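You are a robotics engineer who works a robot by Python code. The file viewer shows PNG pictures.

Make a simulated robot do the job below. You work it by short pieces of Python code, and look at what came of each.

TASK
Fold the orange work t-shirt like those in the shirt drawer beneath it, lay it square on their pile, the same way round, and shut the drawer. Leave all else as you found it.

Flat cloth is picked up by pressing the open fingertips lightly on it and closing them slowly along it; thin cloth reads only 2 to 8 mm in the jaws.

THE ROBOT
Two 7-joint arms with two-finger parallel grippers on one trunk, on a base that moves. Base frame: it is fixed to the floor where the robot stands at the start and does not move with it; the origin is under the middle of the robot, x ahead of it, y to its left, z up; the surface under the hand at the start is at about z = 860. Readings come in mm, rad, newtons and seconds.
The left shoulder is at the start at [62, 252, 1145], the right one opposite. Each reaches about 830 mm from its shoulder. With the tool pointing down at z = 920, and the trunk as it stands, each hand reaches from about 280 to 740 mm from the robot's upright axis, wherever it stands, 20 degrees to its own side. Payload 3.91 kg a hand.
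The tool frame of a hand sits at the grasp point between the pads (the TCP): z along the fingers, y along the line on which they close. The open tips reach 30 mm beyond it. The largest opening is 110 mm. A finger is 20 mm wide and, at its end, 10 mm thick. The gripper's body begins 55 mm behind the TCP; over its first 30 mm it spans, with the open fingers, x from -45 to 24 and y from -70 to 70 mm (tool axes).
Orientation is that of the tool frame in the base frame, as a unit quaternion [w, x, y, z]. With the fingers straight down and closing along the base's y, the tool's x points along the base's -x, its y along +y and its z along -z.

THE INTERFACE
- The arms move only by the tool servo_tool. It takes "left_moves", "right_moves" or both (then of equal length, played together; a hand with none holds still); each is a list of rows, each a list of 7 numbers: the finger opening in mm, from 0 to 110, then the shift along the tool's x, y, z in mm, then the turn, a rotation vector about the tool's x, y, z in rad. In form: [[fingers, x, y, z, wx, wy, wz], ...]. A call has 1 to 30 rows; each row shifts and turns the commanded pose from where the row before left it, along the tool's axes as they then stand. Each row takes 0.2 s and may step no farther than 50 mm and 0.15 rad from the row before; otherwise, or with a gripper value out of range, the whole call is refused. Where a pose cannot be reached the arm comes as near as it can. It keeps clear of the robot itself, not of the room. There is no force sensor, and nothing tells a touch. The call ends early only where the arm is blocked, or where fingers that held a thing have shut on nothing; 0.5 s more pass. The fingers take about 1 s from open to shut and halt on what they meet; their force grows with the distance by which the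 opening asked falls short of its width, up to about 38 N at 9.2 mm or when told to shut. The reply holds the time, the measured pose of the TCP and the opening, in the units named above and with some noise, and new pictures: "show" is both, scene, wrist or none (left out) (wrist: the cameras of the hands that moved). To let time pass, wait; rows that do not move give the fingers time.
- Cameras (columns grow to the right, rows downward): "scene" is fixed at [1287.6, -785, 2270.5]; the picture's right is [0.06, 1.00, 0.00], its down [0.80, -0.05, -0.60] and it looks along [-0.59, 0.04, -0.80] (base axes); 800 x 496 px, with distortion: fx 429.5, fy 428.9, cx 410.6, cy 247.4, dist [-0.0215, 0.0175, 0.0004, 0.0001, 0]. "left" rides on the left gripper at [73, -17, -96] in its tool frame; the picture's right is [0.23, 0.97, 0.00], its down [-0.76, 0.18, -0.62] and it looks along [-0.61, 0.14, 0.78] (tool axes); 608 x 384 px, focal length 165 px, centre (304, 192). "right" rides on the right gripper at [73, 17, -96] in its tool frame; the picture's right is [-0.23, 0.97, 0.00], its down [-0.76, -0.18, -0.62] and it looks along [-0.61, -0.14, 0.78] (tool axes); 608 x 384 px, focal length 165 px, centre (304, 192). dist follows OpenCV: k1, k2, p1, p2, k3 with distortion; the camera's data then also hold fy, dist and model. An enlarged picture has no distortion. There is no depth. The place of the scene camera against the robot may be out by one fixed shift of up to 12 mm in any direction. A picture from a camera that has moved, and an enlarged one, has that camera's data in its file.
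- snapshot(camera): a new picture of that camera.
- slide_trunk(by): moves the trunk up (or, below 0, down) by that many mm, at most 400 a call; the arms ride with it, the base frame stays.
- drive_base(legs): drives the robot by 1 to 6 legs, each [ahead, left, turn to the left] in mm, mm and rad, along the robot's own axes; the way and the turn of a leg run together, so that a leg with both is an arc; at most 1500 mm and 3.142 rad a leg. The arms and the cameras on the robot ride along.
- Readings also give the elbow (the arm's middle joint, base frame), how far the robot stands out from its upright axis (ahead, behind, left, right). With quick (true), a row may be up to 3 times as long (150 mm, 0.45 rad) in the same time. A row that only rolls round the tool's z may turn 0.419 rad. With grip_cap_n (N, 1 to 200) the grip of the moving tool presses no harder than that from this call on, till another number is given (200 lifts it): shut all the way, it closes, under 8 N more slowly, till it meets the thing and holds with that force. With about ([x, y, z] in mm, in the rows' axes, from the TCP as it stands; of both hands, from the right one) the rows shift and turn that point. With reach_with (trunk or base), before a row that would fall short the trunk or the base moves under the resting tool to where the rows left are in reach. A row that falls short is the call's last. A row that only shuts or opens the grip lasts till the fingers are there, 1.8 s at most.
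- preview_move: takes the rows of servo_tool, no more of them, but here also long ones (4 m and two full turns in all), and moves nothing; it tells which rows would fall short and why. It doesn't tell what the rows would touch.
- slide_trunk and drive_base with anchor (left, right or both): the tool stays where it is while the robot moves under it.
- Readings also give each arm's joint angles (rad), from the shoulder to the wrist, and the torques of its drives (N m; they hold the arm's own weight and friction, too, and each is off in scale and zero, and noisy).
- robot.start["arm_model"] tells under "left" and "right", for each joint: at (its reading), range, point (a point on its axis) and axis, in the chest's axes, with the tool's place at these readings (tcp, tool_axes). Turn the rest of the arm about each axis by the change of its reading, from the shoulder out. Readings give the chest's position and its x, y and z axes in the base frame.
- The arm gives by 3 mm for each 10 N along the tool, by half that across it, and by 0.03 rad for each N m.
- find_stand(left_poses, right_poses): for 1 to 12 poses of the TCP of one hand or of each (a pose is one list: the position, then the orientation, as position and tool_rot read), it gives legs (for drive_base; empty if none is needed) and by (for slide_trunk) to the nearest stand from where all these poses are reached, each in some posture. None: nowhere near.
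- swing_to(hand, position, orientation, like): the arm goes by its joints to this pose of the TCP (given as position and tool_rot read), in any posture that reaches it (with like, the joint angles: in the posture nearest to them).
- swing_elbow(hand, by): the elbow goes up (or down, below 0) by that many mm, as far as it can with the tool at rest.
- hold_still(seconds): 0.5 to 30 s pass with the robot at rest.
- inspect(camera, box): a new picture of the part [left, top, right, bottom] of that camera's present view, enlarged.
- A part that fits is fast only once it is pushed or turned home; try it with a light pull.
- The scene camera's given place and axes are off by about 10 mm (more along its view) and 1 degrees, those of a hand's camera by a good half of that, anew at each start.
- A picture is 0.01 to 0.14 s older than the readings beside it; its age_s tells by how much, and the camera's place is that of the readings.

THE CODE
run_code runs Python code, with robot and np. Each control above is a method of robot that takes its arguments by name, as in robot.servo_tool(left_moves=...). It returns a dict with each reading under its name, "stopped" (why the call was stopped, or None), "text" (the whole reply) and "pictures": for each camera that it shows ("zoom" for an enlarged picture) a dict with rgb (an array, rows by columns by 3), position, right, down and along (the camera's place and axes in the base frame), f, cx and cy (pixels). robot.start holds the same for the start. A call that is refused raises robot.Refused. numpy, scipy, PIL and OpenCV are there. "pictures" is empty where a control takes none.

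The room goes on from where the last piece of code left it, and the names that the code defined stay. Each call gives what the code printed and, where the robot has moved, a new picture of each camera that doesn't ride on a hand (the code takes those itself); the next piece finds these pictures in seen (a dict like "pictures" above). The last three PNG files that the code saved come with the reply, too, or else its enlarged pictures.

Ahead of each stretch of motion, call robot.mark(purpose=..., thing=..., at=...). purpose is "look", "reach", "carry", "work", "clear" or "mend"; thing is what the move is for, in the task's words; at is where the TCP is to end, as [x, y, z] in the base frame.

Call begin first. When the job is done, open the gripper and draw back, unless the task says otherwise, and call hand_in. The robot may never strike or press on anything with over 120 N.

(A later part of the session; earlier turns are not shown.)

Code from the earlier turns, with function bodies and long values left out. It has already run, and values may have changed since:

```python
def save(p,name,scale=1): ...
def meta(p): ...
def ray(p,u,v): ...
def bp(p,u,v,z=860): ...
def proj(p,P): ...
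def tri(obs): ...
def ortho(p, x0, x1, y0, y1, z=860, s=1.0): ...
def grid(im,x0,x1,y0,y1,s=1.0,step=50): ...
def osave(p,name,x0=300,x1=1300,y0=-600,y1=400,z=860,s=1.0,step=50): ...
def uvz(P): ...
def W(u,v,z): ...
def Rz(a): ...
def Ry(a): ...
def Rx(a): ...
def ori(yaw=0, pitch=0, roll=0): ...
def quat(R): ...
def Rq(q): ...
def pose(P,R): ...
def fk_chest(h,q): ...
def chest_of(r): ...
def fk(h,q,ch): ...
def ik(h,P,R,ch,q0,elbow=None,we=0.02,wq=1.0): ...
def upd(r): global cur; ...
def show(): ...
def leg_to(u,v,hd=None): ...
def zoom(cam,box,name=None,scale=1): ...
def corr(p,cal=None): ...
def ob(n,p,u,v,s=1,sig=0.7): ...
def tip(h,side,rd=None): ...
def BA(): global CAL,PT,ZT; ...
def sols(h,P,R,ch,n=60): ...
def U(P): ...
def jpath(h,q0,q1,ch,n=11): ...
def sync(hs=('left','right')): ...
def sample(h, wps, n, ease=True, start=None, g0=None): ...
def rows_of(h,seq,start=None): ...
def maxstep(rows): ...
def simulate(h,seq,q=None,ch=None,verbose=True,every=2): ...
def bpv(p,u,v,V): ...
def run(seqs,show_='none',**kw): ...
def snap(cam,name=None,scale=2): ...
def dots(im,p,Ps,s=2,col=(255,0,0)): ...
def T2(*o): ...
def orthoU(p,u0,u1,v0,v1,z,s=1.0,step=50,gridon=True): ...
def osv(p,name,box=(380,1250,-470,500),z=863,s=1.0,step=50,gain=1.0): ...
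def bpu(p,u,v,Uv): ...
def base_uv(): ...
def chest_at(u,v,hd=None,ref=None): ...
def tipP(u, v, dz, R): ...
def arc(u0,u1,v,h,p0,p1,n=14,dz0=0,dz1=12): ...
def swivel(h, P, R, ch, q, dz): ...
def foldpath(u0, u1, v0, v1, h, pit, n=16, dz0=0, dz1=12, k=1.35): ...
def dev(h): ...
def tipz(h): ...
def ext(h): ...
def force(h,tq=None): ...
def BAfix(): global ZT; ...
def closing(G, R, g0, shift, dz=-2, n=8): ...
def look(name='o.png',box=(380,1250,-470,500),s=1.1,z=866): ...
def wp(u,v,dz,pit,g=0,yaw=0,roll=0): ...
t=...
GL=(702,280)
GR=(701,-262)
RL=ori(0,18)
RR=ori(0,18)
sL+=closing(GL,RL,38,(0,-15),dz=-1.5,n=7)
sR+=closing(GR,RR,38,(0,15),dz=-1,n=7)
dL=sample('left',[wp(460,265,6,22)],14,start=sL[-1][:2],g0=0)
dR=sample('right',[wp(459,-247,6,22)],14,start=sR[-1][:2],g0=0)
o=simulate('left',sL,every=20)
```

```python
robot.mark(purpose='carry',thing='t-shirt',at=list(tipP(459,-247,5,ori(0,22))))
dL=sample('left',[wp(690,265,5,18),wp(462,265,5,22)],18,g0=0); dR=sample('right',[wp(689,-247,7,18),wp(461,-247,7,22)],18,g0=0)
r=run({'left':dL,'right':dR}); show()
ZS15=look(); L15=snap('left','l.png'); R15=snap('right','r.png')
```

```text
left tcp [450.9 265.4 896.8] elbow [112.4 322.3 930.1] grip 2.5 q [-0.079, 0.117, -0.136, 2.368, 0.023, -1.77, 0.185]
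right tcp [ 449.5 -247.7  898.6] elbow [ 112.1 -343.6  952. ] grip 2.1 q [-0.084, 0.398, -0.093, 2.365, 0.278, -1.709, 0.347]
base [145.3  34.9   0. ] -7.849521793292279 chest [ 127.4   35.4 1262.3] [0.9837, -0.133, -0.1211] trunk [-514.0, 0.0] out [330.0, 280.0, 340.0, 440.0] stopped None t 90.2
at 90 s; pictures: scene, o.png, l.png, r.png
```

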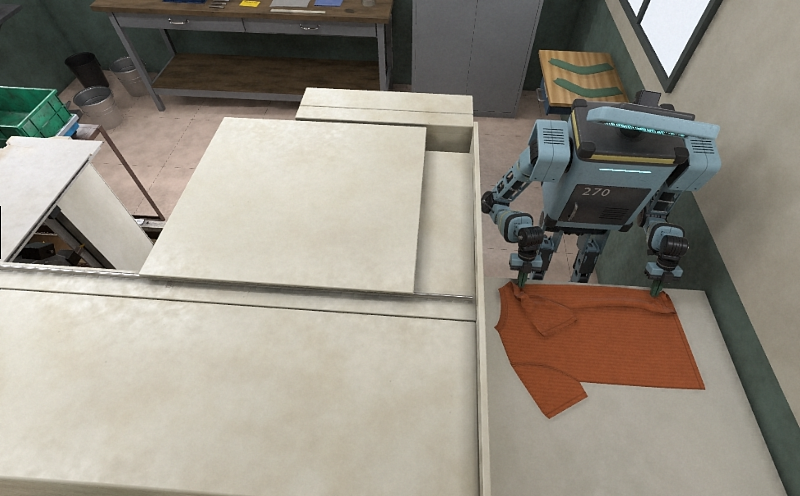

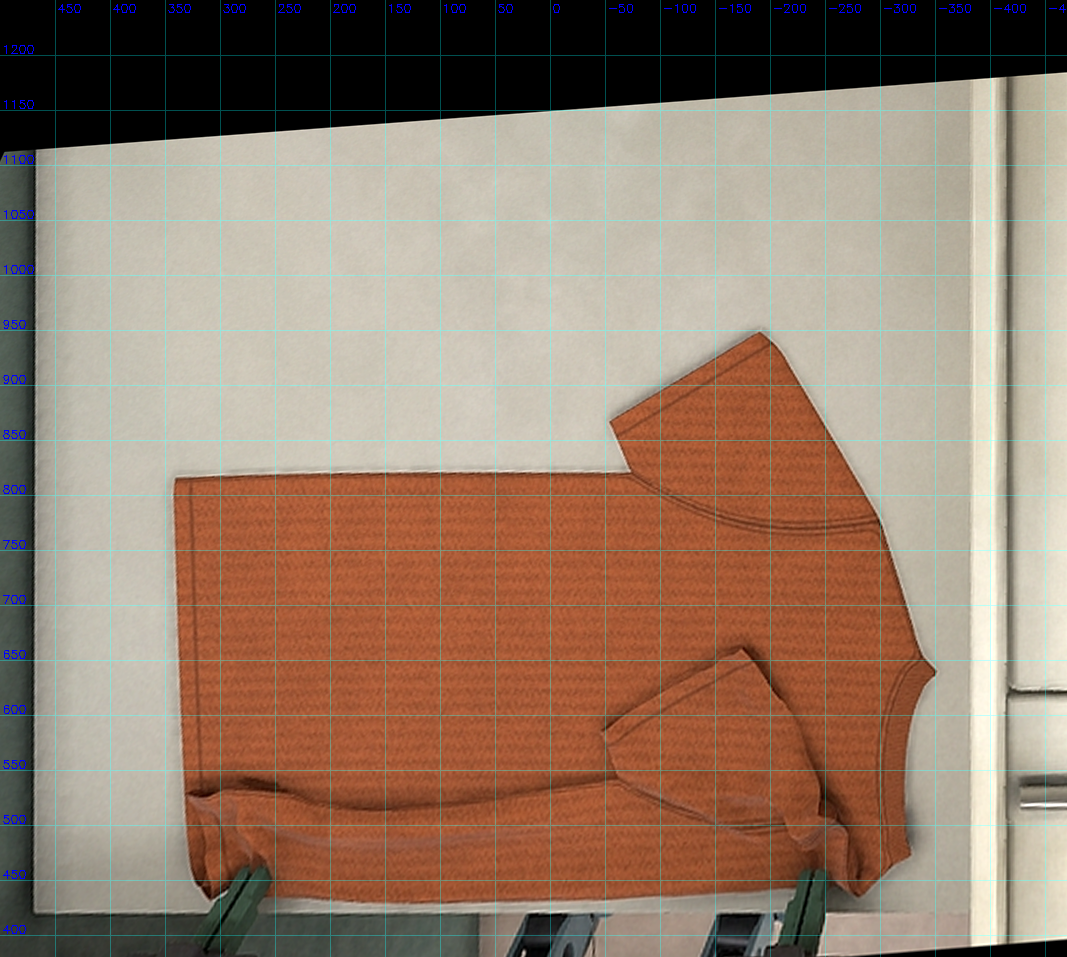

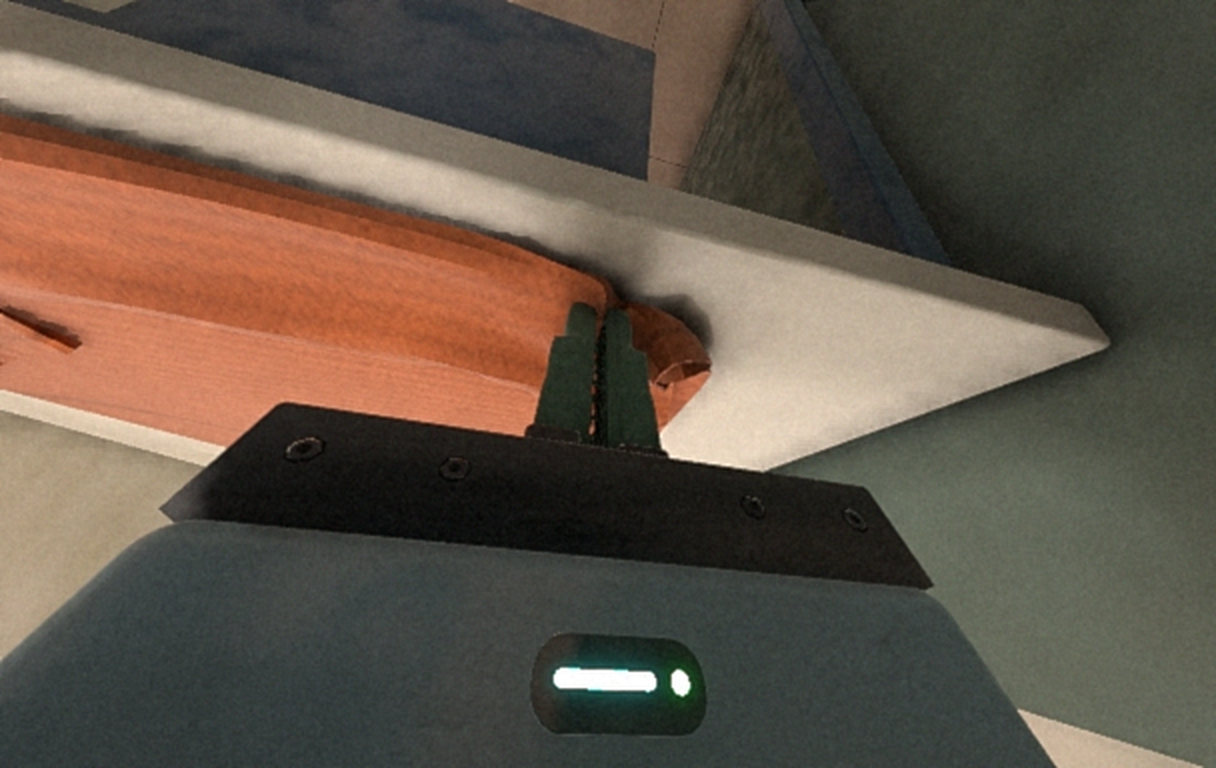

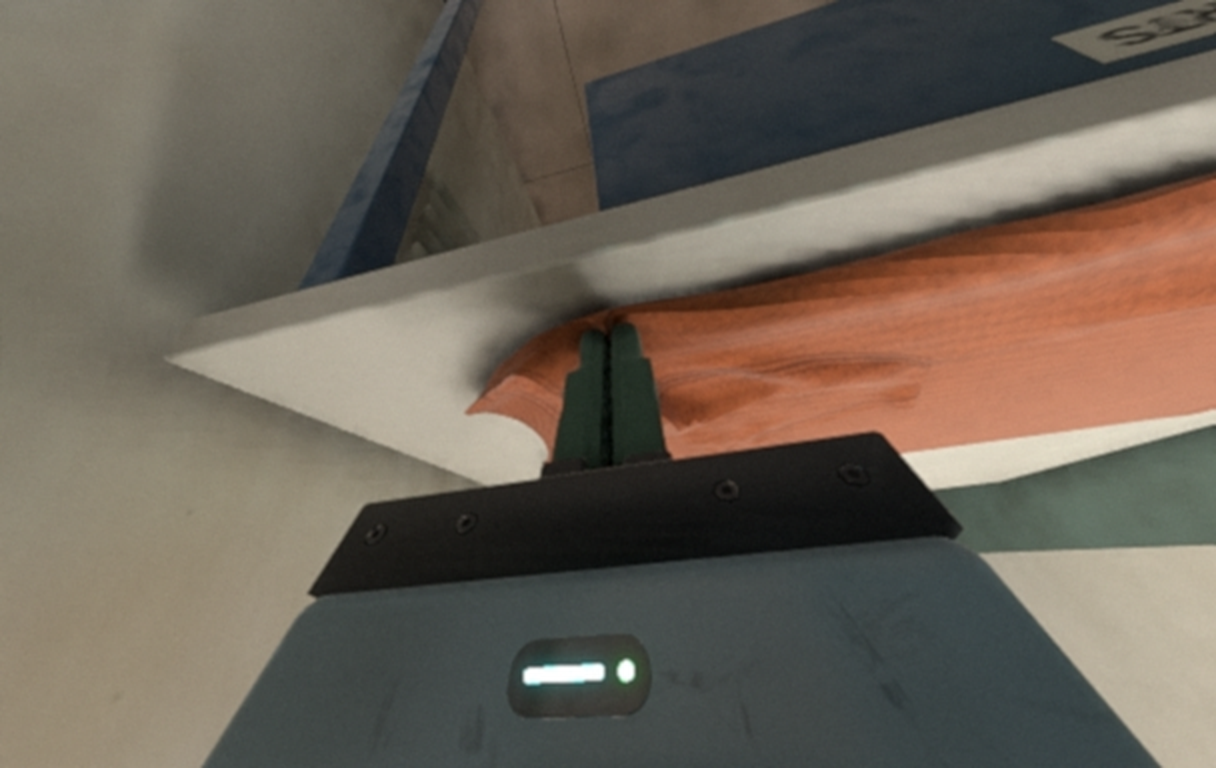

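```python
robot.mark(purpose='clear',thing='t-shirt near fold',at=list(tipP(470,-262,40,ori(0,26))))
def opening(G,pit,g1,shift,dz,n=6):
    return [wp(G[0],G[1],dz,pit,0)]+[wp(G[0]+shift[0]*i/n,G[1]+shift[1]*i/n,dz,pit,3+(g1-3)*i/n) for i in range(1,n+1)]
sL=opening((462,265),22,38,(0,17),0.5); sR=opening((461,-247),22,38,(0,-17),2)
sL+=[sL[-1]]; sR+=[sR[-1]]
sL+=[wp(463,282,16,24,38)]; sR+=[wp(462,-264,18,24,38)]
nL=sample('left',[wp(520,290,58,34,40),wp(716,308,42,24,40)],13,start=sL[-1][:2],g0=38)
nR=sample('right',[wp(530,-245,66,36,40),wp(832,-174,42,25,40)],13,start=sR[-1][:2],g0=38)
sL+=nL; sR+=nR
simulate('right',sR,every=3); simulate('left',sL,every=5)
t=robot.preview_move(left_moves=rows_of('left',sL),right_moves=rows_of('right',sR))['text']; print(t,maxstep(rows_of('right',sR)))
if t.startswith('every'):
    r=run({'left':sL,'right':sR}); show()
    ZS16=look()
```

```text
2 [ 449.8 -252.7  893.4] elb [ 107.9 -346.1  954.1] [-0.1   0.41 -0.08  2.35  0.29 -1.68  0.33] 0.0 0.0
5 [ 449.8 -261.2  893.4] elb [ 105.6 -350.6  956.4] [-0.11  0.42 -0.05  2.35  0.31 -1.67  0.32] 0.0 0.0
8 [ 449.8 -264.   909.3] elb [ 104.8 -353.8  957.9] [-0.11  0.43 -0.03  2.39  0.32 -1.68  0.33] 0.0 0.0
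11 [ 507.9 -246.2  955. ] elb [ 152.3 -341.5  949.9] [ 0.05  0.39 -0.09  2.38  0.24 -1.63  0.34] 0.0 0.0
14 [ 599.8 -222.3  954.7] elb [ 248.2 -311.8  956.2] [ 0.36  0.31 -0.2   2.06  0.22 -1.66  0.31] 0.0 0.0
17 [ 705.  -197.6  949. ] elb [ 340.3 -274.3  994.2] [ 0.67  0.2  -0.28  1.6   0.2  -1.59  0.27] 0.0 0.0
20 [ 796.4 -178.4  937.2] elb [ 414.2 -235.6 1061.5] [ 0.97  0.08 -0.31  1.01  0.19 -1.38  0.21] 0.0 0.0
21 [ 819.3 -174.   933.1] elb [ 434.4 -222.6 1091.2] [ 1.08  0.04 -0.31  0.79  0.2  -1.28  0.19] 0.0 0.0
4 [450.8 276.3 891.9] elb [108.2 328.3 930.8] [-0.09  0.13 -0.1   2.36  0.05 -1.75  0.17] 0.0 0.0
9 [461.1 283.8 918.6] elb [117.6 332.7 930.3] [-0.06  0.14 -0.08  2.41  0.07 -1.76  0.17] 0.0 0.0
14 [552.2 295.8 947.5] elb [203.2 334.8 933.7] [ 0.2   0.15 -0.05  2.22  0.11 -1.73  0.14] 0.0 0.0
19 [669.  305.8 939. ] elb [312.5 330.  971.9] [ 0.55  0.14 -0.07  1.72  0.13 -1.69  0.09] 0.0 0.0
21 [703.8 308.  933.3] elb [341.5 327.1 990. ] [ 0.65  0.13 -0.08  1.54  0.14 -1.64  0.07] 0.0 0.0
every row is in reach (36.4, 0.076)
left tcp [704.  307.9 932.9] elbow [341.6 328.7 989.9] grip 40.7 q [0.651, 0.134, -0.079, 1.536, 0.141, -1.634, 0.082]
right tcp [ 819.5 -174.5  934.4] elbow [ 435.4 -222.8 1092.9] grip 38.2 q [1.082, 0.042, -0.314, 0.782, 0.201, -1.281, 0.192]
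base [145.3  34.9   0. ] -7.849521793292279 chest [ 127.1   35.2 1262.3] [0.9837, -0.133, -0.121] trunk [-514.0, 0.0] out [700.0, 280.0, 350.0, 320.0] stopped None t 95.2
at 95 s; pictures: scene, o.png
```

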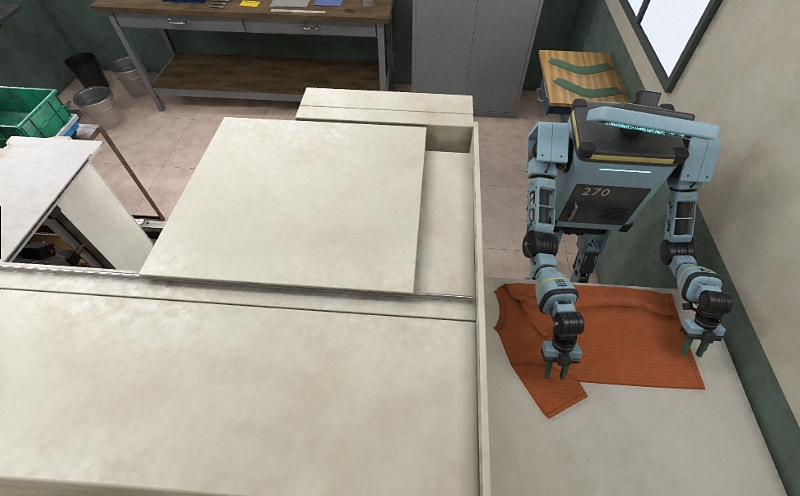

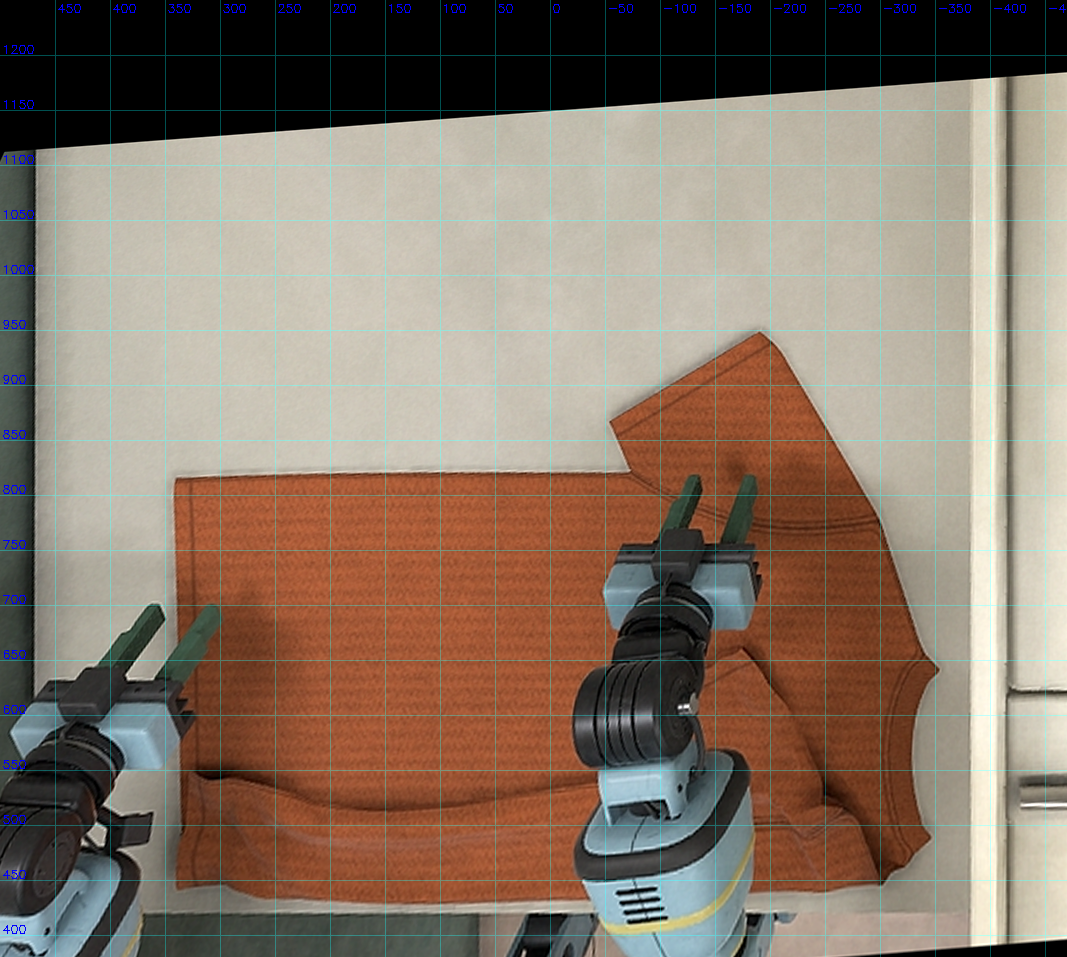

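```python
robot.mark(purpose='reach',thing='t-shirt far sleeve and hem corner',at=list(tipP(922,-174,0,ori(0,25))))
r=upd(robot.drive_base(legs=[leg_to(237,35)])); sync(); show()
L17=snap('left','l.png'); R17=snap('right','r.png')
osv(L17,'a.png',(700,900,220,420),864,3,25); osv(R17,'b.png',(800,1000,-290,-30),864,3,25)
```

```text
left tcp [793.3 311.7 933.2] elbow [430.3 329.3 990. ] grip 40.7 q [0.651, 0.134, -0.079, 1.534, 0.14, -1.634, 0.082]
right tcp [ 911.4 -170.3  933.4] elbow [ 526.8 -221.1 1091.9] grip 38.2 q [1.08, 0.042, -0.314, 0.78, 0.201, -1.278, 0.194]
base [234.   32.6   0. ] -7.276563998161455 chest [ 217.6   35.4 1262.5] [0.9845, -0.1273, -0.1208] trunk [-514.0, 0.0] out [700.0, 280.0, 350.0, 320.0] stopped None t 96.9
at 97 s; pictures: scene, r.png, a.png, b.png
```

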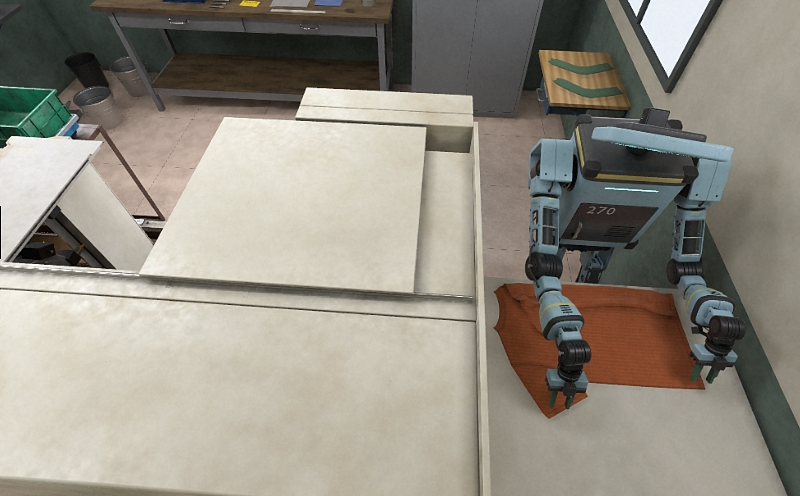

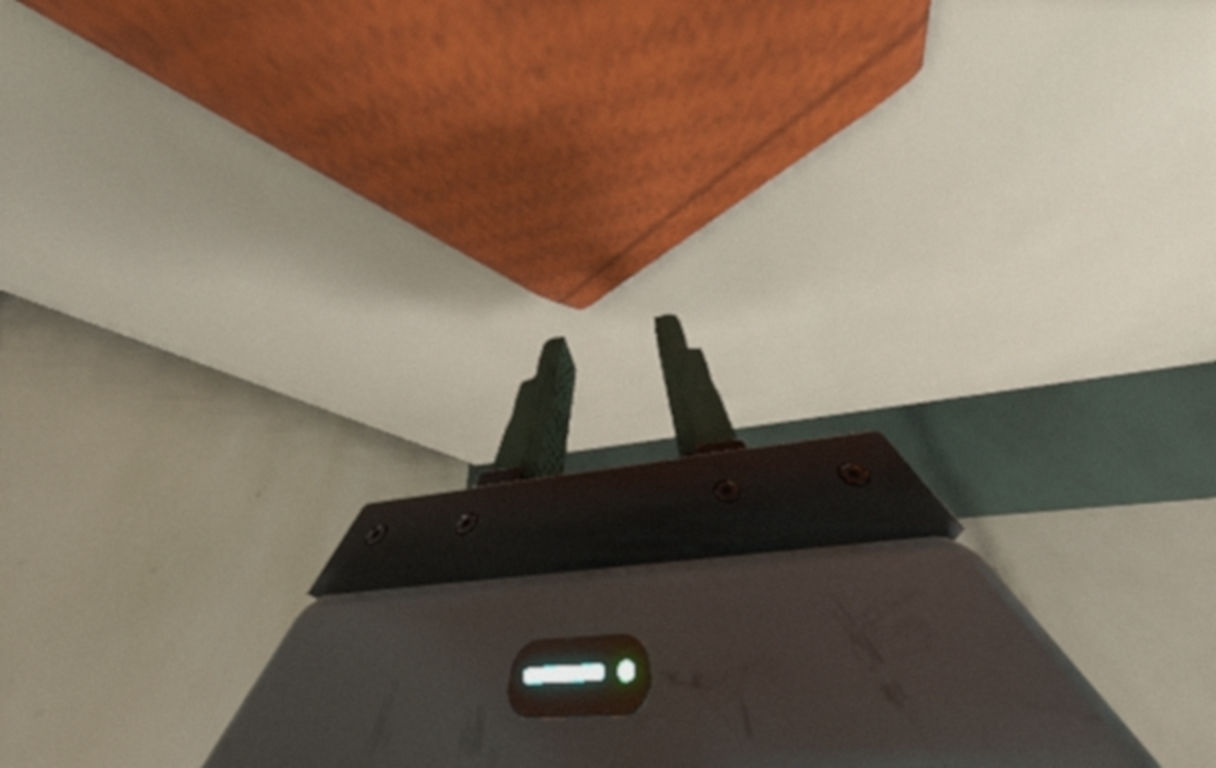

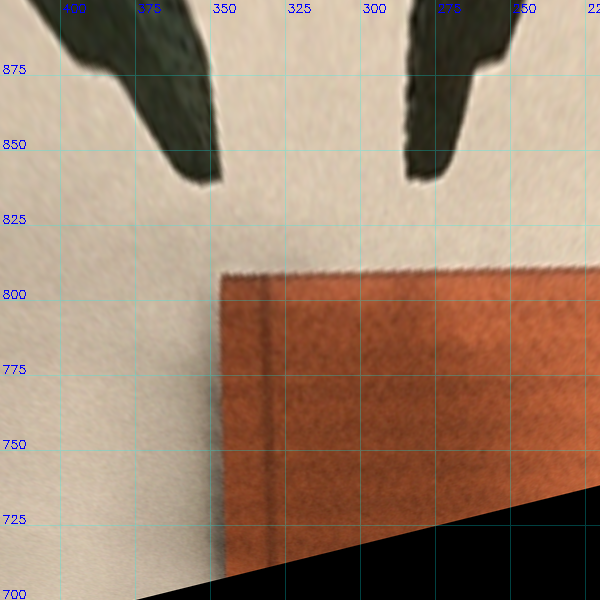

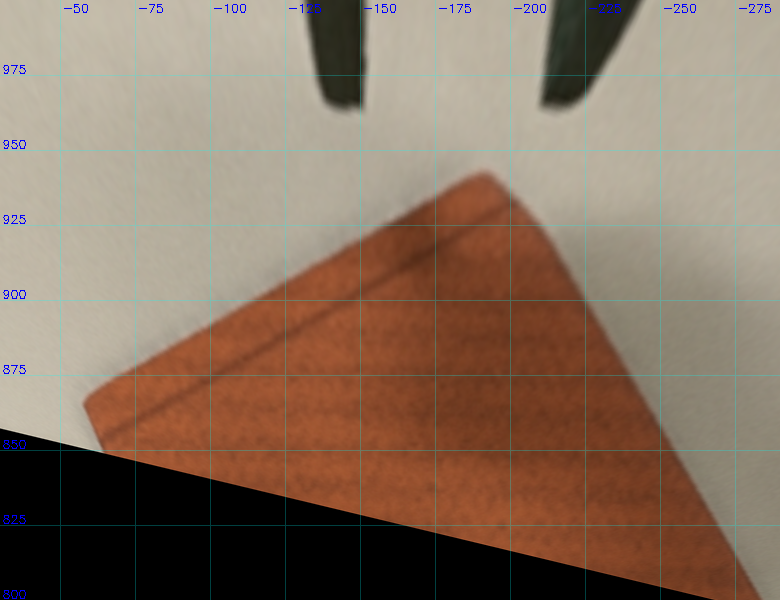

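```python
GL=(802,311); GR=(919,-176); RL=ori(0,18); RR=ori(0,25)
sL=sample('left',[wp(*GL,6,18,40)],3)+[wp(*GL,-1.5,18,40)]+closing(GL,RL,40,(0,-18),dz=-2,n=8)
sR=sample('right',[wp(*GR,6,25,40)],3)+[wp(*GR,-1.5,25,40)]+closing(GR,RR,40,(0,0),dz=-1.5,n=8)
t=robot.preview_move(left_moves=rows_of('left',sL),right_moves=rows_of('right',sR))['text']; print(t,maxstep(rows_of('right',sR)))
if t.startswith('every'):
    r=run({'left':sL,'right':sR}); show()
    for h in('left','right'): print(h,dev(h),tipz(h))
    zoom('left',[200,90,400,216],'a.png',2); zoom('right',[210,100,410,226],'b.png',2); ZS18=look()
```

```text
every row is in reach (14.8, 0.003)
left tcp [793.2 294.  891.2] elbow [436.8 317.9 993. ] grip 5.8 q [0.672, 0.101, -0.112, 1.388, 0.124, -1.609, 0.093]
right tcp [ 906.7 -175.6  891.2] elbow [ 522.4 -219.5 1083.1] grip 3.0 q [1.049, 0.038, -0.314, 0.7, 0.194, -1.169, 0.187]
base [234.3  32.7   0. ] -7.276563998161455 chest [ 217.6   35.5 1262.5] [0.9845, -0.1273, -0.1206] trunk [-514.0, 0.0] out [700.0, 280.0, 330.0, 320.0] stopped None t 99.8
left [0.5 1.  1.5] 860.5
right [0.3 0.4 1.6] 861.1
at 100 s; pictures: scene, a.png, b.png, o.png
```

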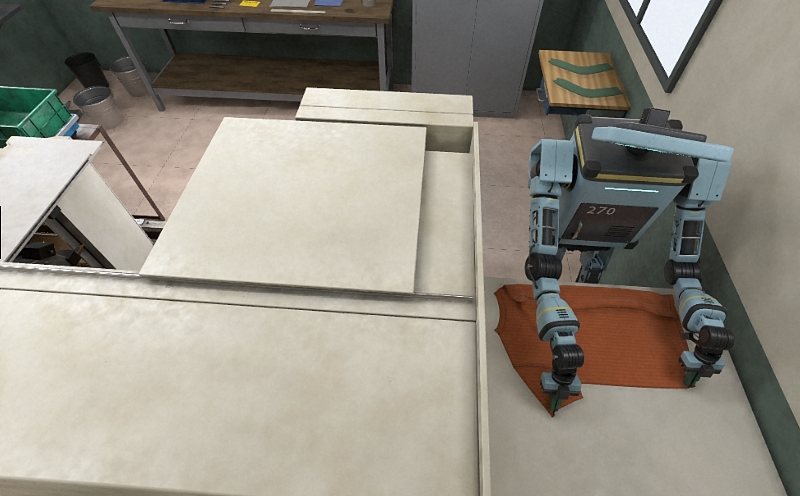

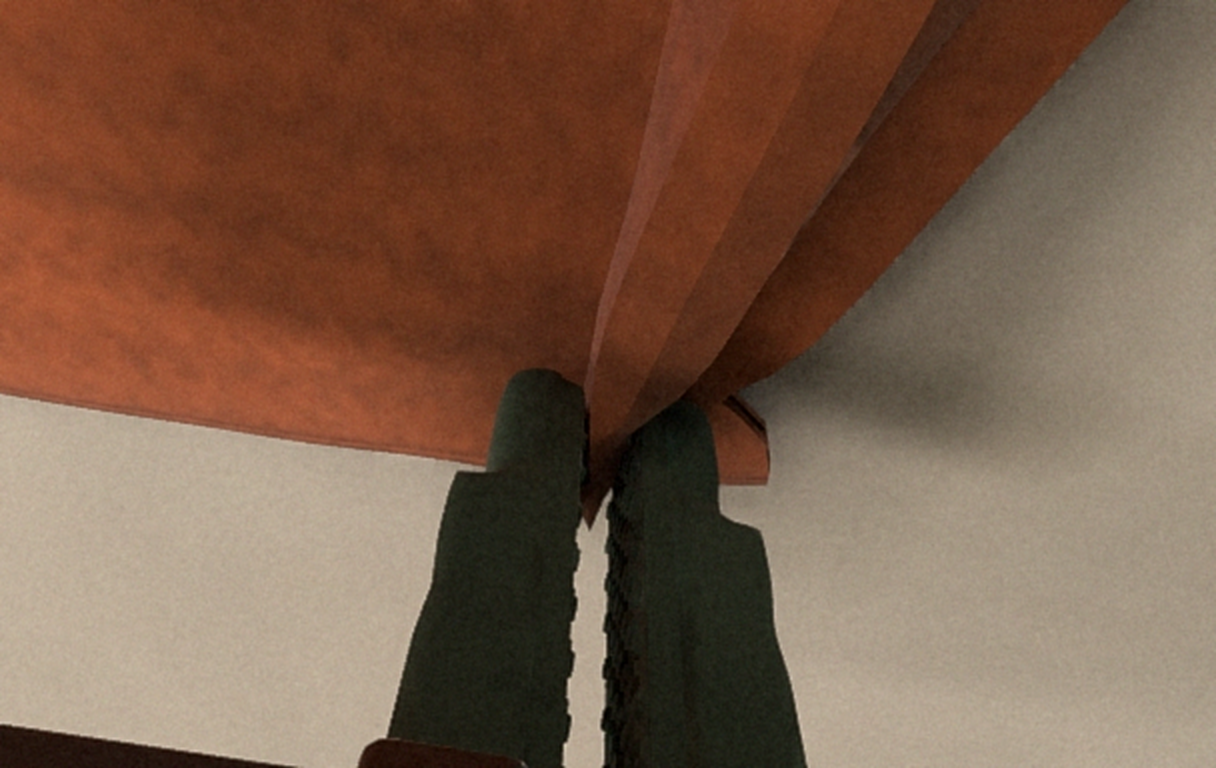

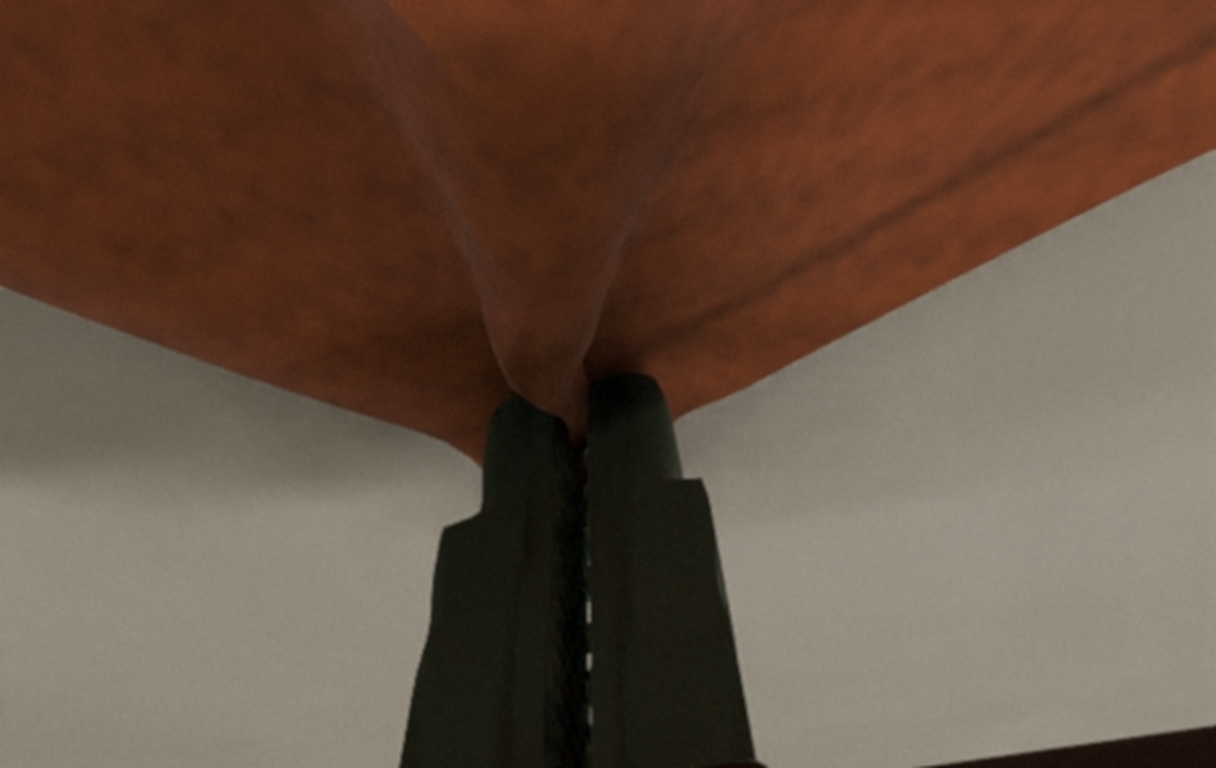

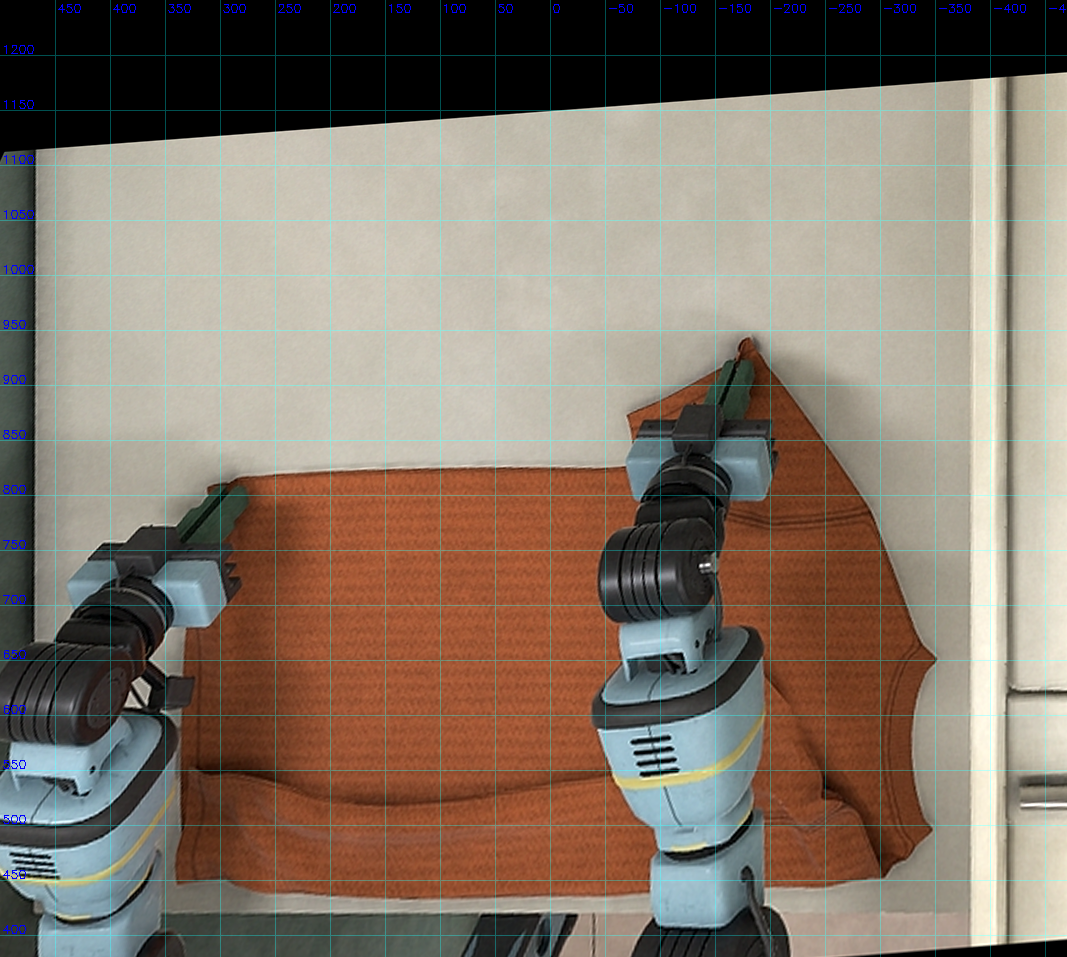

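```python
robot.mark(purpose='work',thing='t-shirt far side',at=list(tipP(562,-176,28,ori(0,40))))
sL=sample('left',[wp(797,294,24,22),wp(787,294,45,28)],10,g0=0)
sR=sample('right',[wp(872,-176,85,36),wp(797,-176,150,45)],10,g0=0)
simulate('right',sR,every=5)
r=run({'left':sL,'right':sR}); show()
if not r['stopped']:
    r=upd(robot.drive_base(legs=[leg_to(145,35)])); sync(); show()
    sL=sample('left',[wp(696,294,42,34),wp(694,294,36,40)],10,g0=0)
    sR=sample('right',[wp(635,-176,108,46),wp(562,-176,28,42)],10,g0=0)
    o=simulate('right',sR,every=3); simulate('left',sL,every=5)
    r=run({'left':sL,'right':sR}); show()
ZS19=look(); zoom('scene',[485,275,615,356],'b.png',1.5); zoom('scene',[590,290,720,371],'a.png',1.5)
```

```text
4 [ 854.  -176.   974.8] elb [ 464.8 -254.8 1018. ] [ 0.79  0.14 -0.3   1.43  0.15 -1.43  0.28] 0.0 0.0
9 [ 775.8 -176.  1037.2] elb [ 417.  -275.8  984.4] [ 0.61  0.21 -0.29  1.93  0.1  -1.58  0.34] 0.0 0.0
left tcp [774.  293.5 935.5] elbow [406.5 324.1 974. ] grip 3.2 q [0.564, 0.12, -0.103, 1.674, 0.113, -1.618, 0.108]
right tcp [ 776.3 -175.7 1036.9] elbow [ 418.1 -275.5  983.9] grip 3.0 q [0.613, 0.202, -0.288, 1.925, 0.105, -1.588, 0.337]
base [234.2  32.6   0. ] -7.276563998161455 chest [ 218.5   35.5 1262.3] [0.9844, -0.1273, -0.1214] trunk [-514.0, 0.0] out [570.0, 280.0, 340.0, 370.0] stopped None t 102.3
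left tcp [683.8 295.8 935.1] elbow [316.6 327.5 974. ] grip 3.2 q [0.562, 0.12, -0.103, 1.676, 0.113, -1.618, 0.108]
right tcp [ 686.5 -173.6 1036.4] elbow [ 327.  -273.1  984.1] grip 3.0 q [0.609, 0.204, -0.29, 1.925, 0.103, -1.581, 0.337]
base [148.1  41.1   0. ] -7.39115555718762 chest [ 128.9   38.5 1262.2] [0.9842, -0.1287, -0.1218] trunk [-514.0, 0.0] out [570.0, 280.0, 340.0, 370.0] stopped None t 104.2
2 [ 641.  -175.3 1013.7] elb [ 282.7 -283.   961.7] [ 0.46  0.24 -0.29  2.08  0.07 -1.57  0.37] 0.0 0.0
5 [ 588.1 -176.3  972.8] elb [ 221.  -294.3  943.6] [ 0.26  0.27 -0.3   2.2   0.03 -1.51  0.4 ] 0.0 0.0
8 [ 549.6 -176.2  927.5] elb [ 170.4 -301.3  938. ] [ 0.1   0.29 -0.31  2.23 -0.01 -1.43  0.43] 0.0 0.0
9 [ 541.9 -176.   916. ] elb [ 159.6 -302.5  937.8] [ 0.07  0.3  -0.32  2.23 -0.02 -1.4   0.44] 0.0 0.0
4 [679.3 294.  931.9] elb [294.6 327.7 961.3] [ 0.49  0.12 -0.1   1.75  0.09 -1.51  0.12] 0.0 0.0
9 [674.7 294.  924.5] elb [270.1 328.9 950.7] [ 0.41  0.12 -0.1   1.8   0.07 -1.37  0.13] 0.0 0.0
left tcp [674.1 293.9 924.6] elbow [268.8 329.5 950.9] grip 3.2 q [0.405, 0.127, -0.101, 1.796, 0.073, -1.368, 0.126]
right tcp [ 541.3 -176.2  916.3] elbow [ 157.8 -301.4  938. ] grip 3.0 q [0.068, 0.295, -0.316, 2.229, -0.024, -1.398, 0.431]
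base [147.9  41.1   0. ] -7.276563998161455 chest [ 127.7   38.5 1262.3] [0.9843, -0.1287, -0.1212] trunk [-514.0, 0.0] out [560.0, 280.0, 340.0, 410.0] stopped None t 107.2
at 107 s; pictures: scene, o.png, b.png, a.png
```

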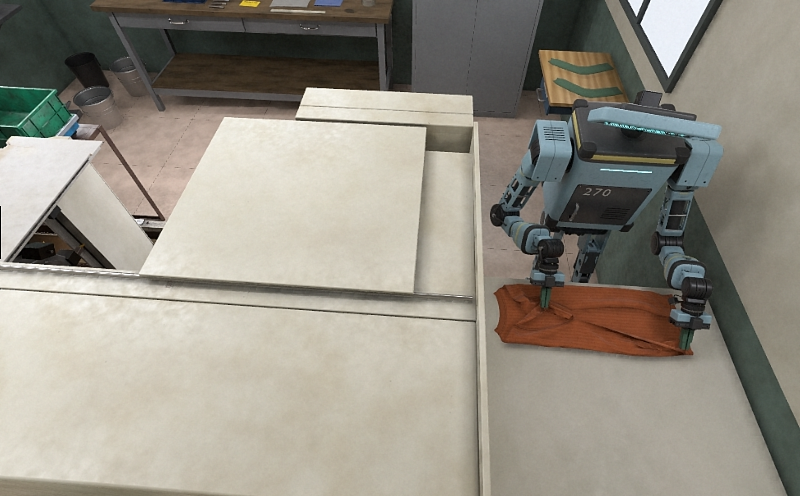

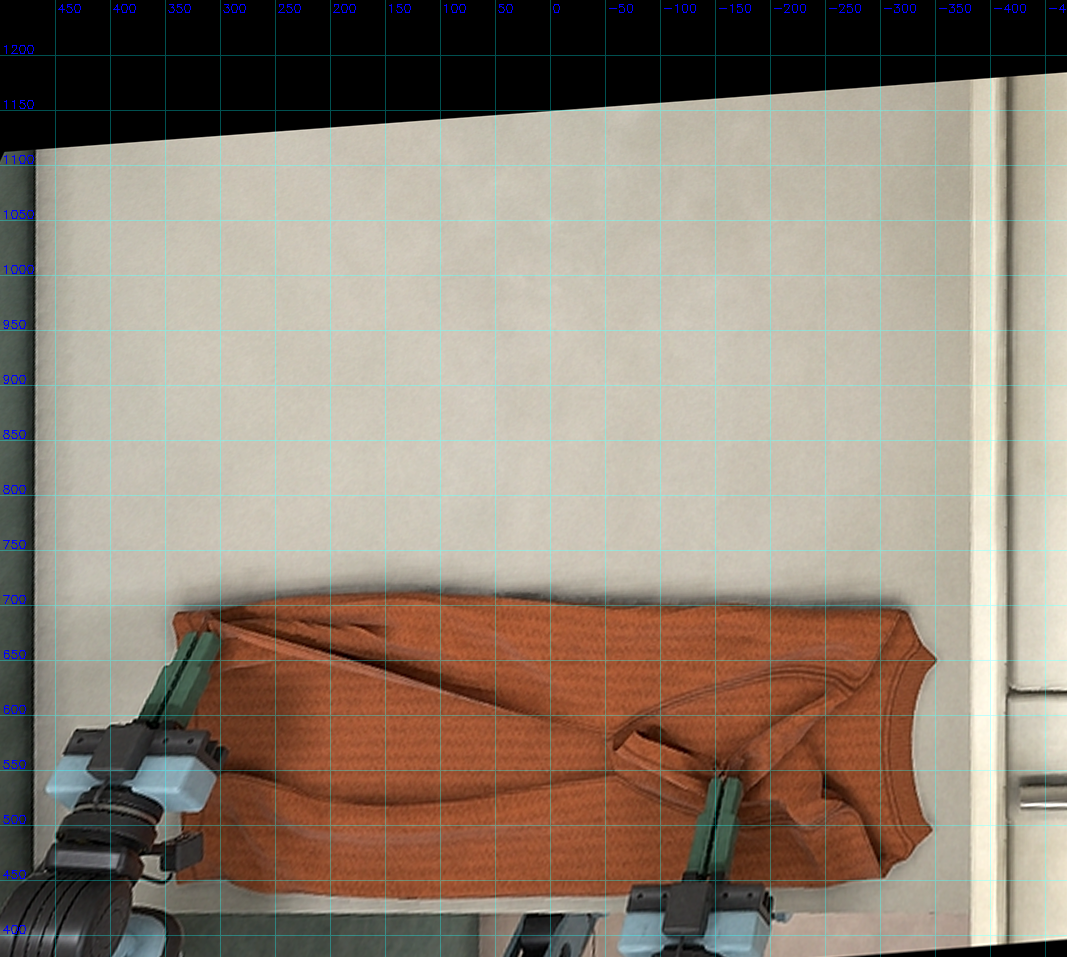

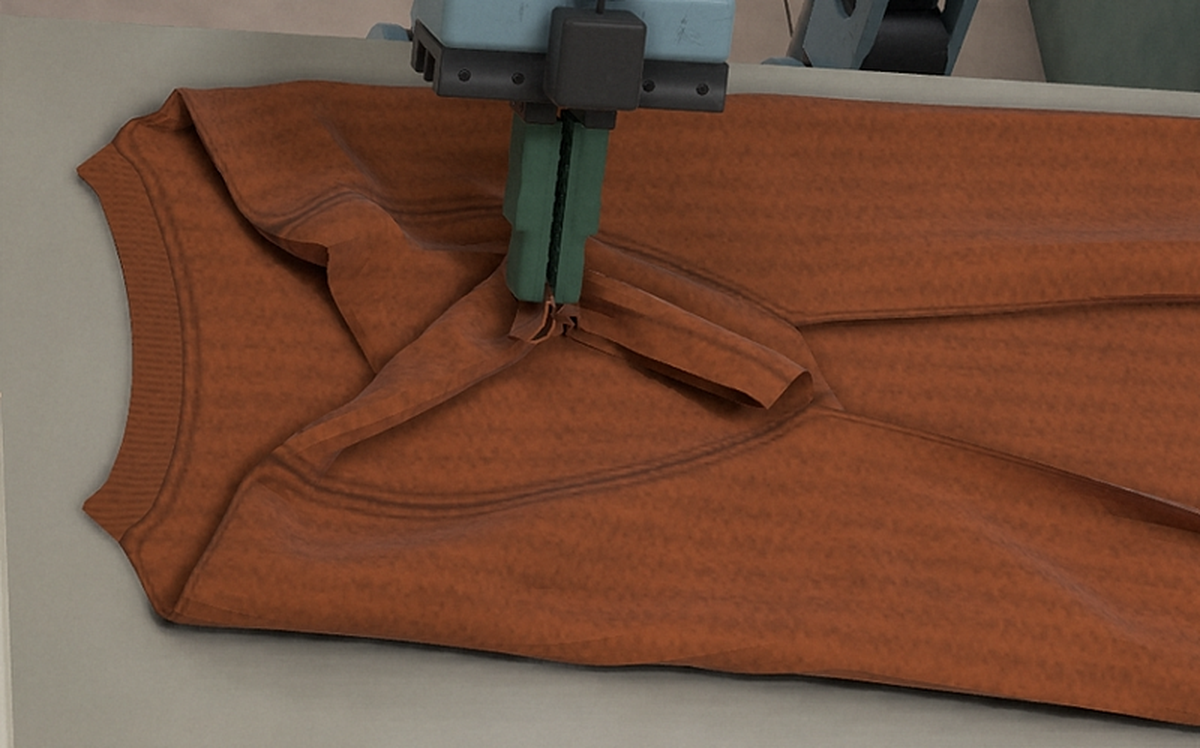

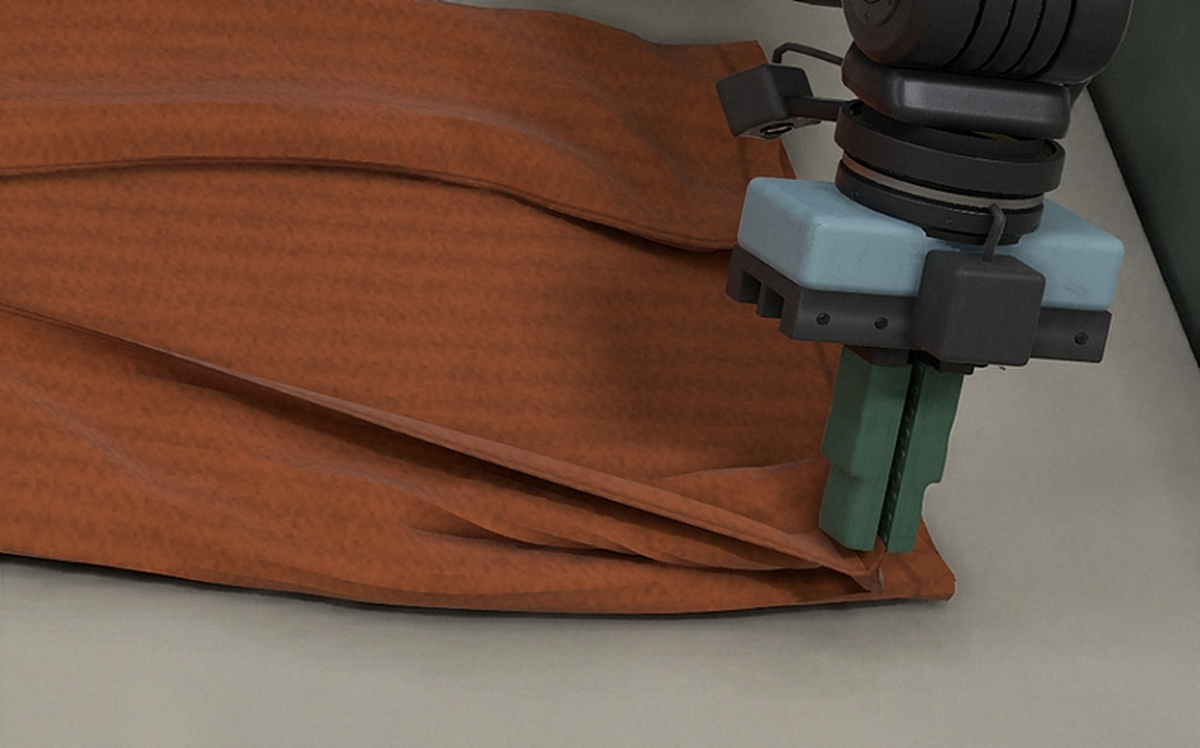

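```python
robot.mark(purpose='work',thing='t-shirt far sleeve end and hem corner (smooth)',at=list(tipP(465,-160,16,ori(0,16))))
sL=[wp(692,294,33,38,0),wp(691,300,32,37,14),wp(690,306,32,36,27),wp(692,310,36,33,36),wp(702,307,48,27,36),wp(716,300,48,21,36),wp(722,296,34,16,36),wp(720,295,16,12,36)]
sR=[wp(560,-176,26,40,0),wp(560,-176,26,39,14),wp(560,-176,26,37,27),wp(564,-175,32,33,38),wp(580,-170,48,29,46),wp(606,-160,48,23,52),wp(620,-154,34,17,54),wp(618,-152,17,12,54)]
sL+=sample('left',[wp(645,297,13,10,36)],7,start=sL[-1][:2],g0=36,ease=False)
sR+=sample('right',[wp(525,-154,16,12,54)],7,start=sR[-1][:2],g0=54,ease=False)
o=simulate('right',sR,every=3); simulate('left',sL,every=3)
simulate('right',sample('right',[wp(460,-158,16,16,54)],4,start=sR[-1][:2]),q=o[-1][0])
t=robot.preview_move(left_moves=rows_of('left',sL),right_moves=rows_of('right',sR))['text']; print(t,maxstep(rows_of('right',sR)),maxstep(rows_of('left',sL)))
if t.startswith('every'):
    r=run({'left':sL,'right':sR}); show()
    ZS20=look(); zoom('scene',[485,275,615,356],'b.png',1.5); zoom('scene',[590,290,720,371],'a.png',1.5)
```

```text
2 [ 541.9 -176.   915.2] elb [ 175.  -297.9  937.7] [ 0.12  0.28 -0.31  2.21  0.03 -1.51  0.41] 0.0 0.0
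5 [ 594.3 -160.   939.4] elb [ 276.5 -265.2  956. ] [ 0.44  0.18 -0.31  1.97  0.15 -1.83  0.37] 0.0 0.0
8 [ 598.5 -152.3  908.7] elb [ 297.2 -250.8  963.5] [ 0.5   0.14 -0.31  1.79  0.2  -1.91  0.35] 0.0 0.0
11 [ 558.6 -153.1  908.2] elb [ 266.3 -257.4  950.7] [ 0.4   0.16 -0.32  1.94  0.19 -1.95  0.38] 0.0 0.0
14 [ 518.8 -154.   907.8] elb [ 239.7 -281.2  945.9] [ 0.32  0.24 -0.37  2.08  0.24 -1.98  0.47] 0.0 0.0
2 [672.4 306.  921.4] elb [277.8 335.4 955.4] [ 0.43  0.14 -0.08  1.77  0.11 -1.44  0.11] 0.0 0.0
5 [705.2 300.  939.5] elb [353.2 326.  998.8] [ 0.7   0.12 -0.11  1.5   0.14 -1.7   0.1 ] 0.0 0.0
8 [703.2 295.3 907.4] elb [ 368.3  319.4 1010.5] [ 0.76  0.1  -0.12  1.32  0.14 -1.74  0.09] 0.0 0.0
11 [671.5 296.1 906.1] elb [345.2 323.3 992.3] [ 0.67  0.11 -0.11  1.47  0.15 -1.81  0.1 ] 0.0 0.0
14 [639.8 297.  904.8] elb [321.9 326.8 977. ] [ 0.58  0.12 -0.1   1.6   0.15 -1.87  0.11] 0.0 0.0
1 [ 485.2 -156.   907.8] elb [ 206.7 -291.1  940.3] [ 0.22  0.27 -0.37  2.21  0.21 -1.97  0.5 ] 0.0 0.0
3 [ 451.7 -158.   907.8] elb [ 172.1 -301.7  938.5] [ 0.11  0.3  -0.39  2.33  0.17 -1.94  0.52] 0.0 0.0
every row is in reach (30.5, 0.105) (18.4, 0.105)
left tcp [639.  297.6 905.5] elbow [321.3 328.1 977.3] grip 35.4 q [0.579, 0.124, -0.108, 1.609, 0.157, -1.874, 0.115]
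right tcp [ 518.1 -154.2  907.7] elbow [ 233.9 -264.   940.9] grip 54.1 q [0.3, 0.182, -0.325, 2.086, 0.175, -1.988, 0.401]
base [147.8  41.1   0. ] -7.39115555718762 chest [ 127.7   38.5 1262.3] [0.9842, -0.1287, -0.1213] trunk [-514.0, 0.0] out [530.0, 280.0, 340.0, 360.0] stopped None t 110.8
at 111 s; pictures: scene, o.png, b.png, a.png
```

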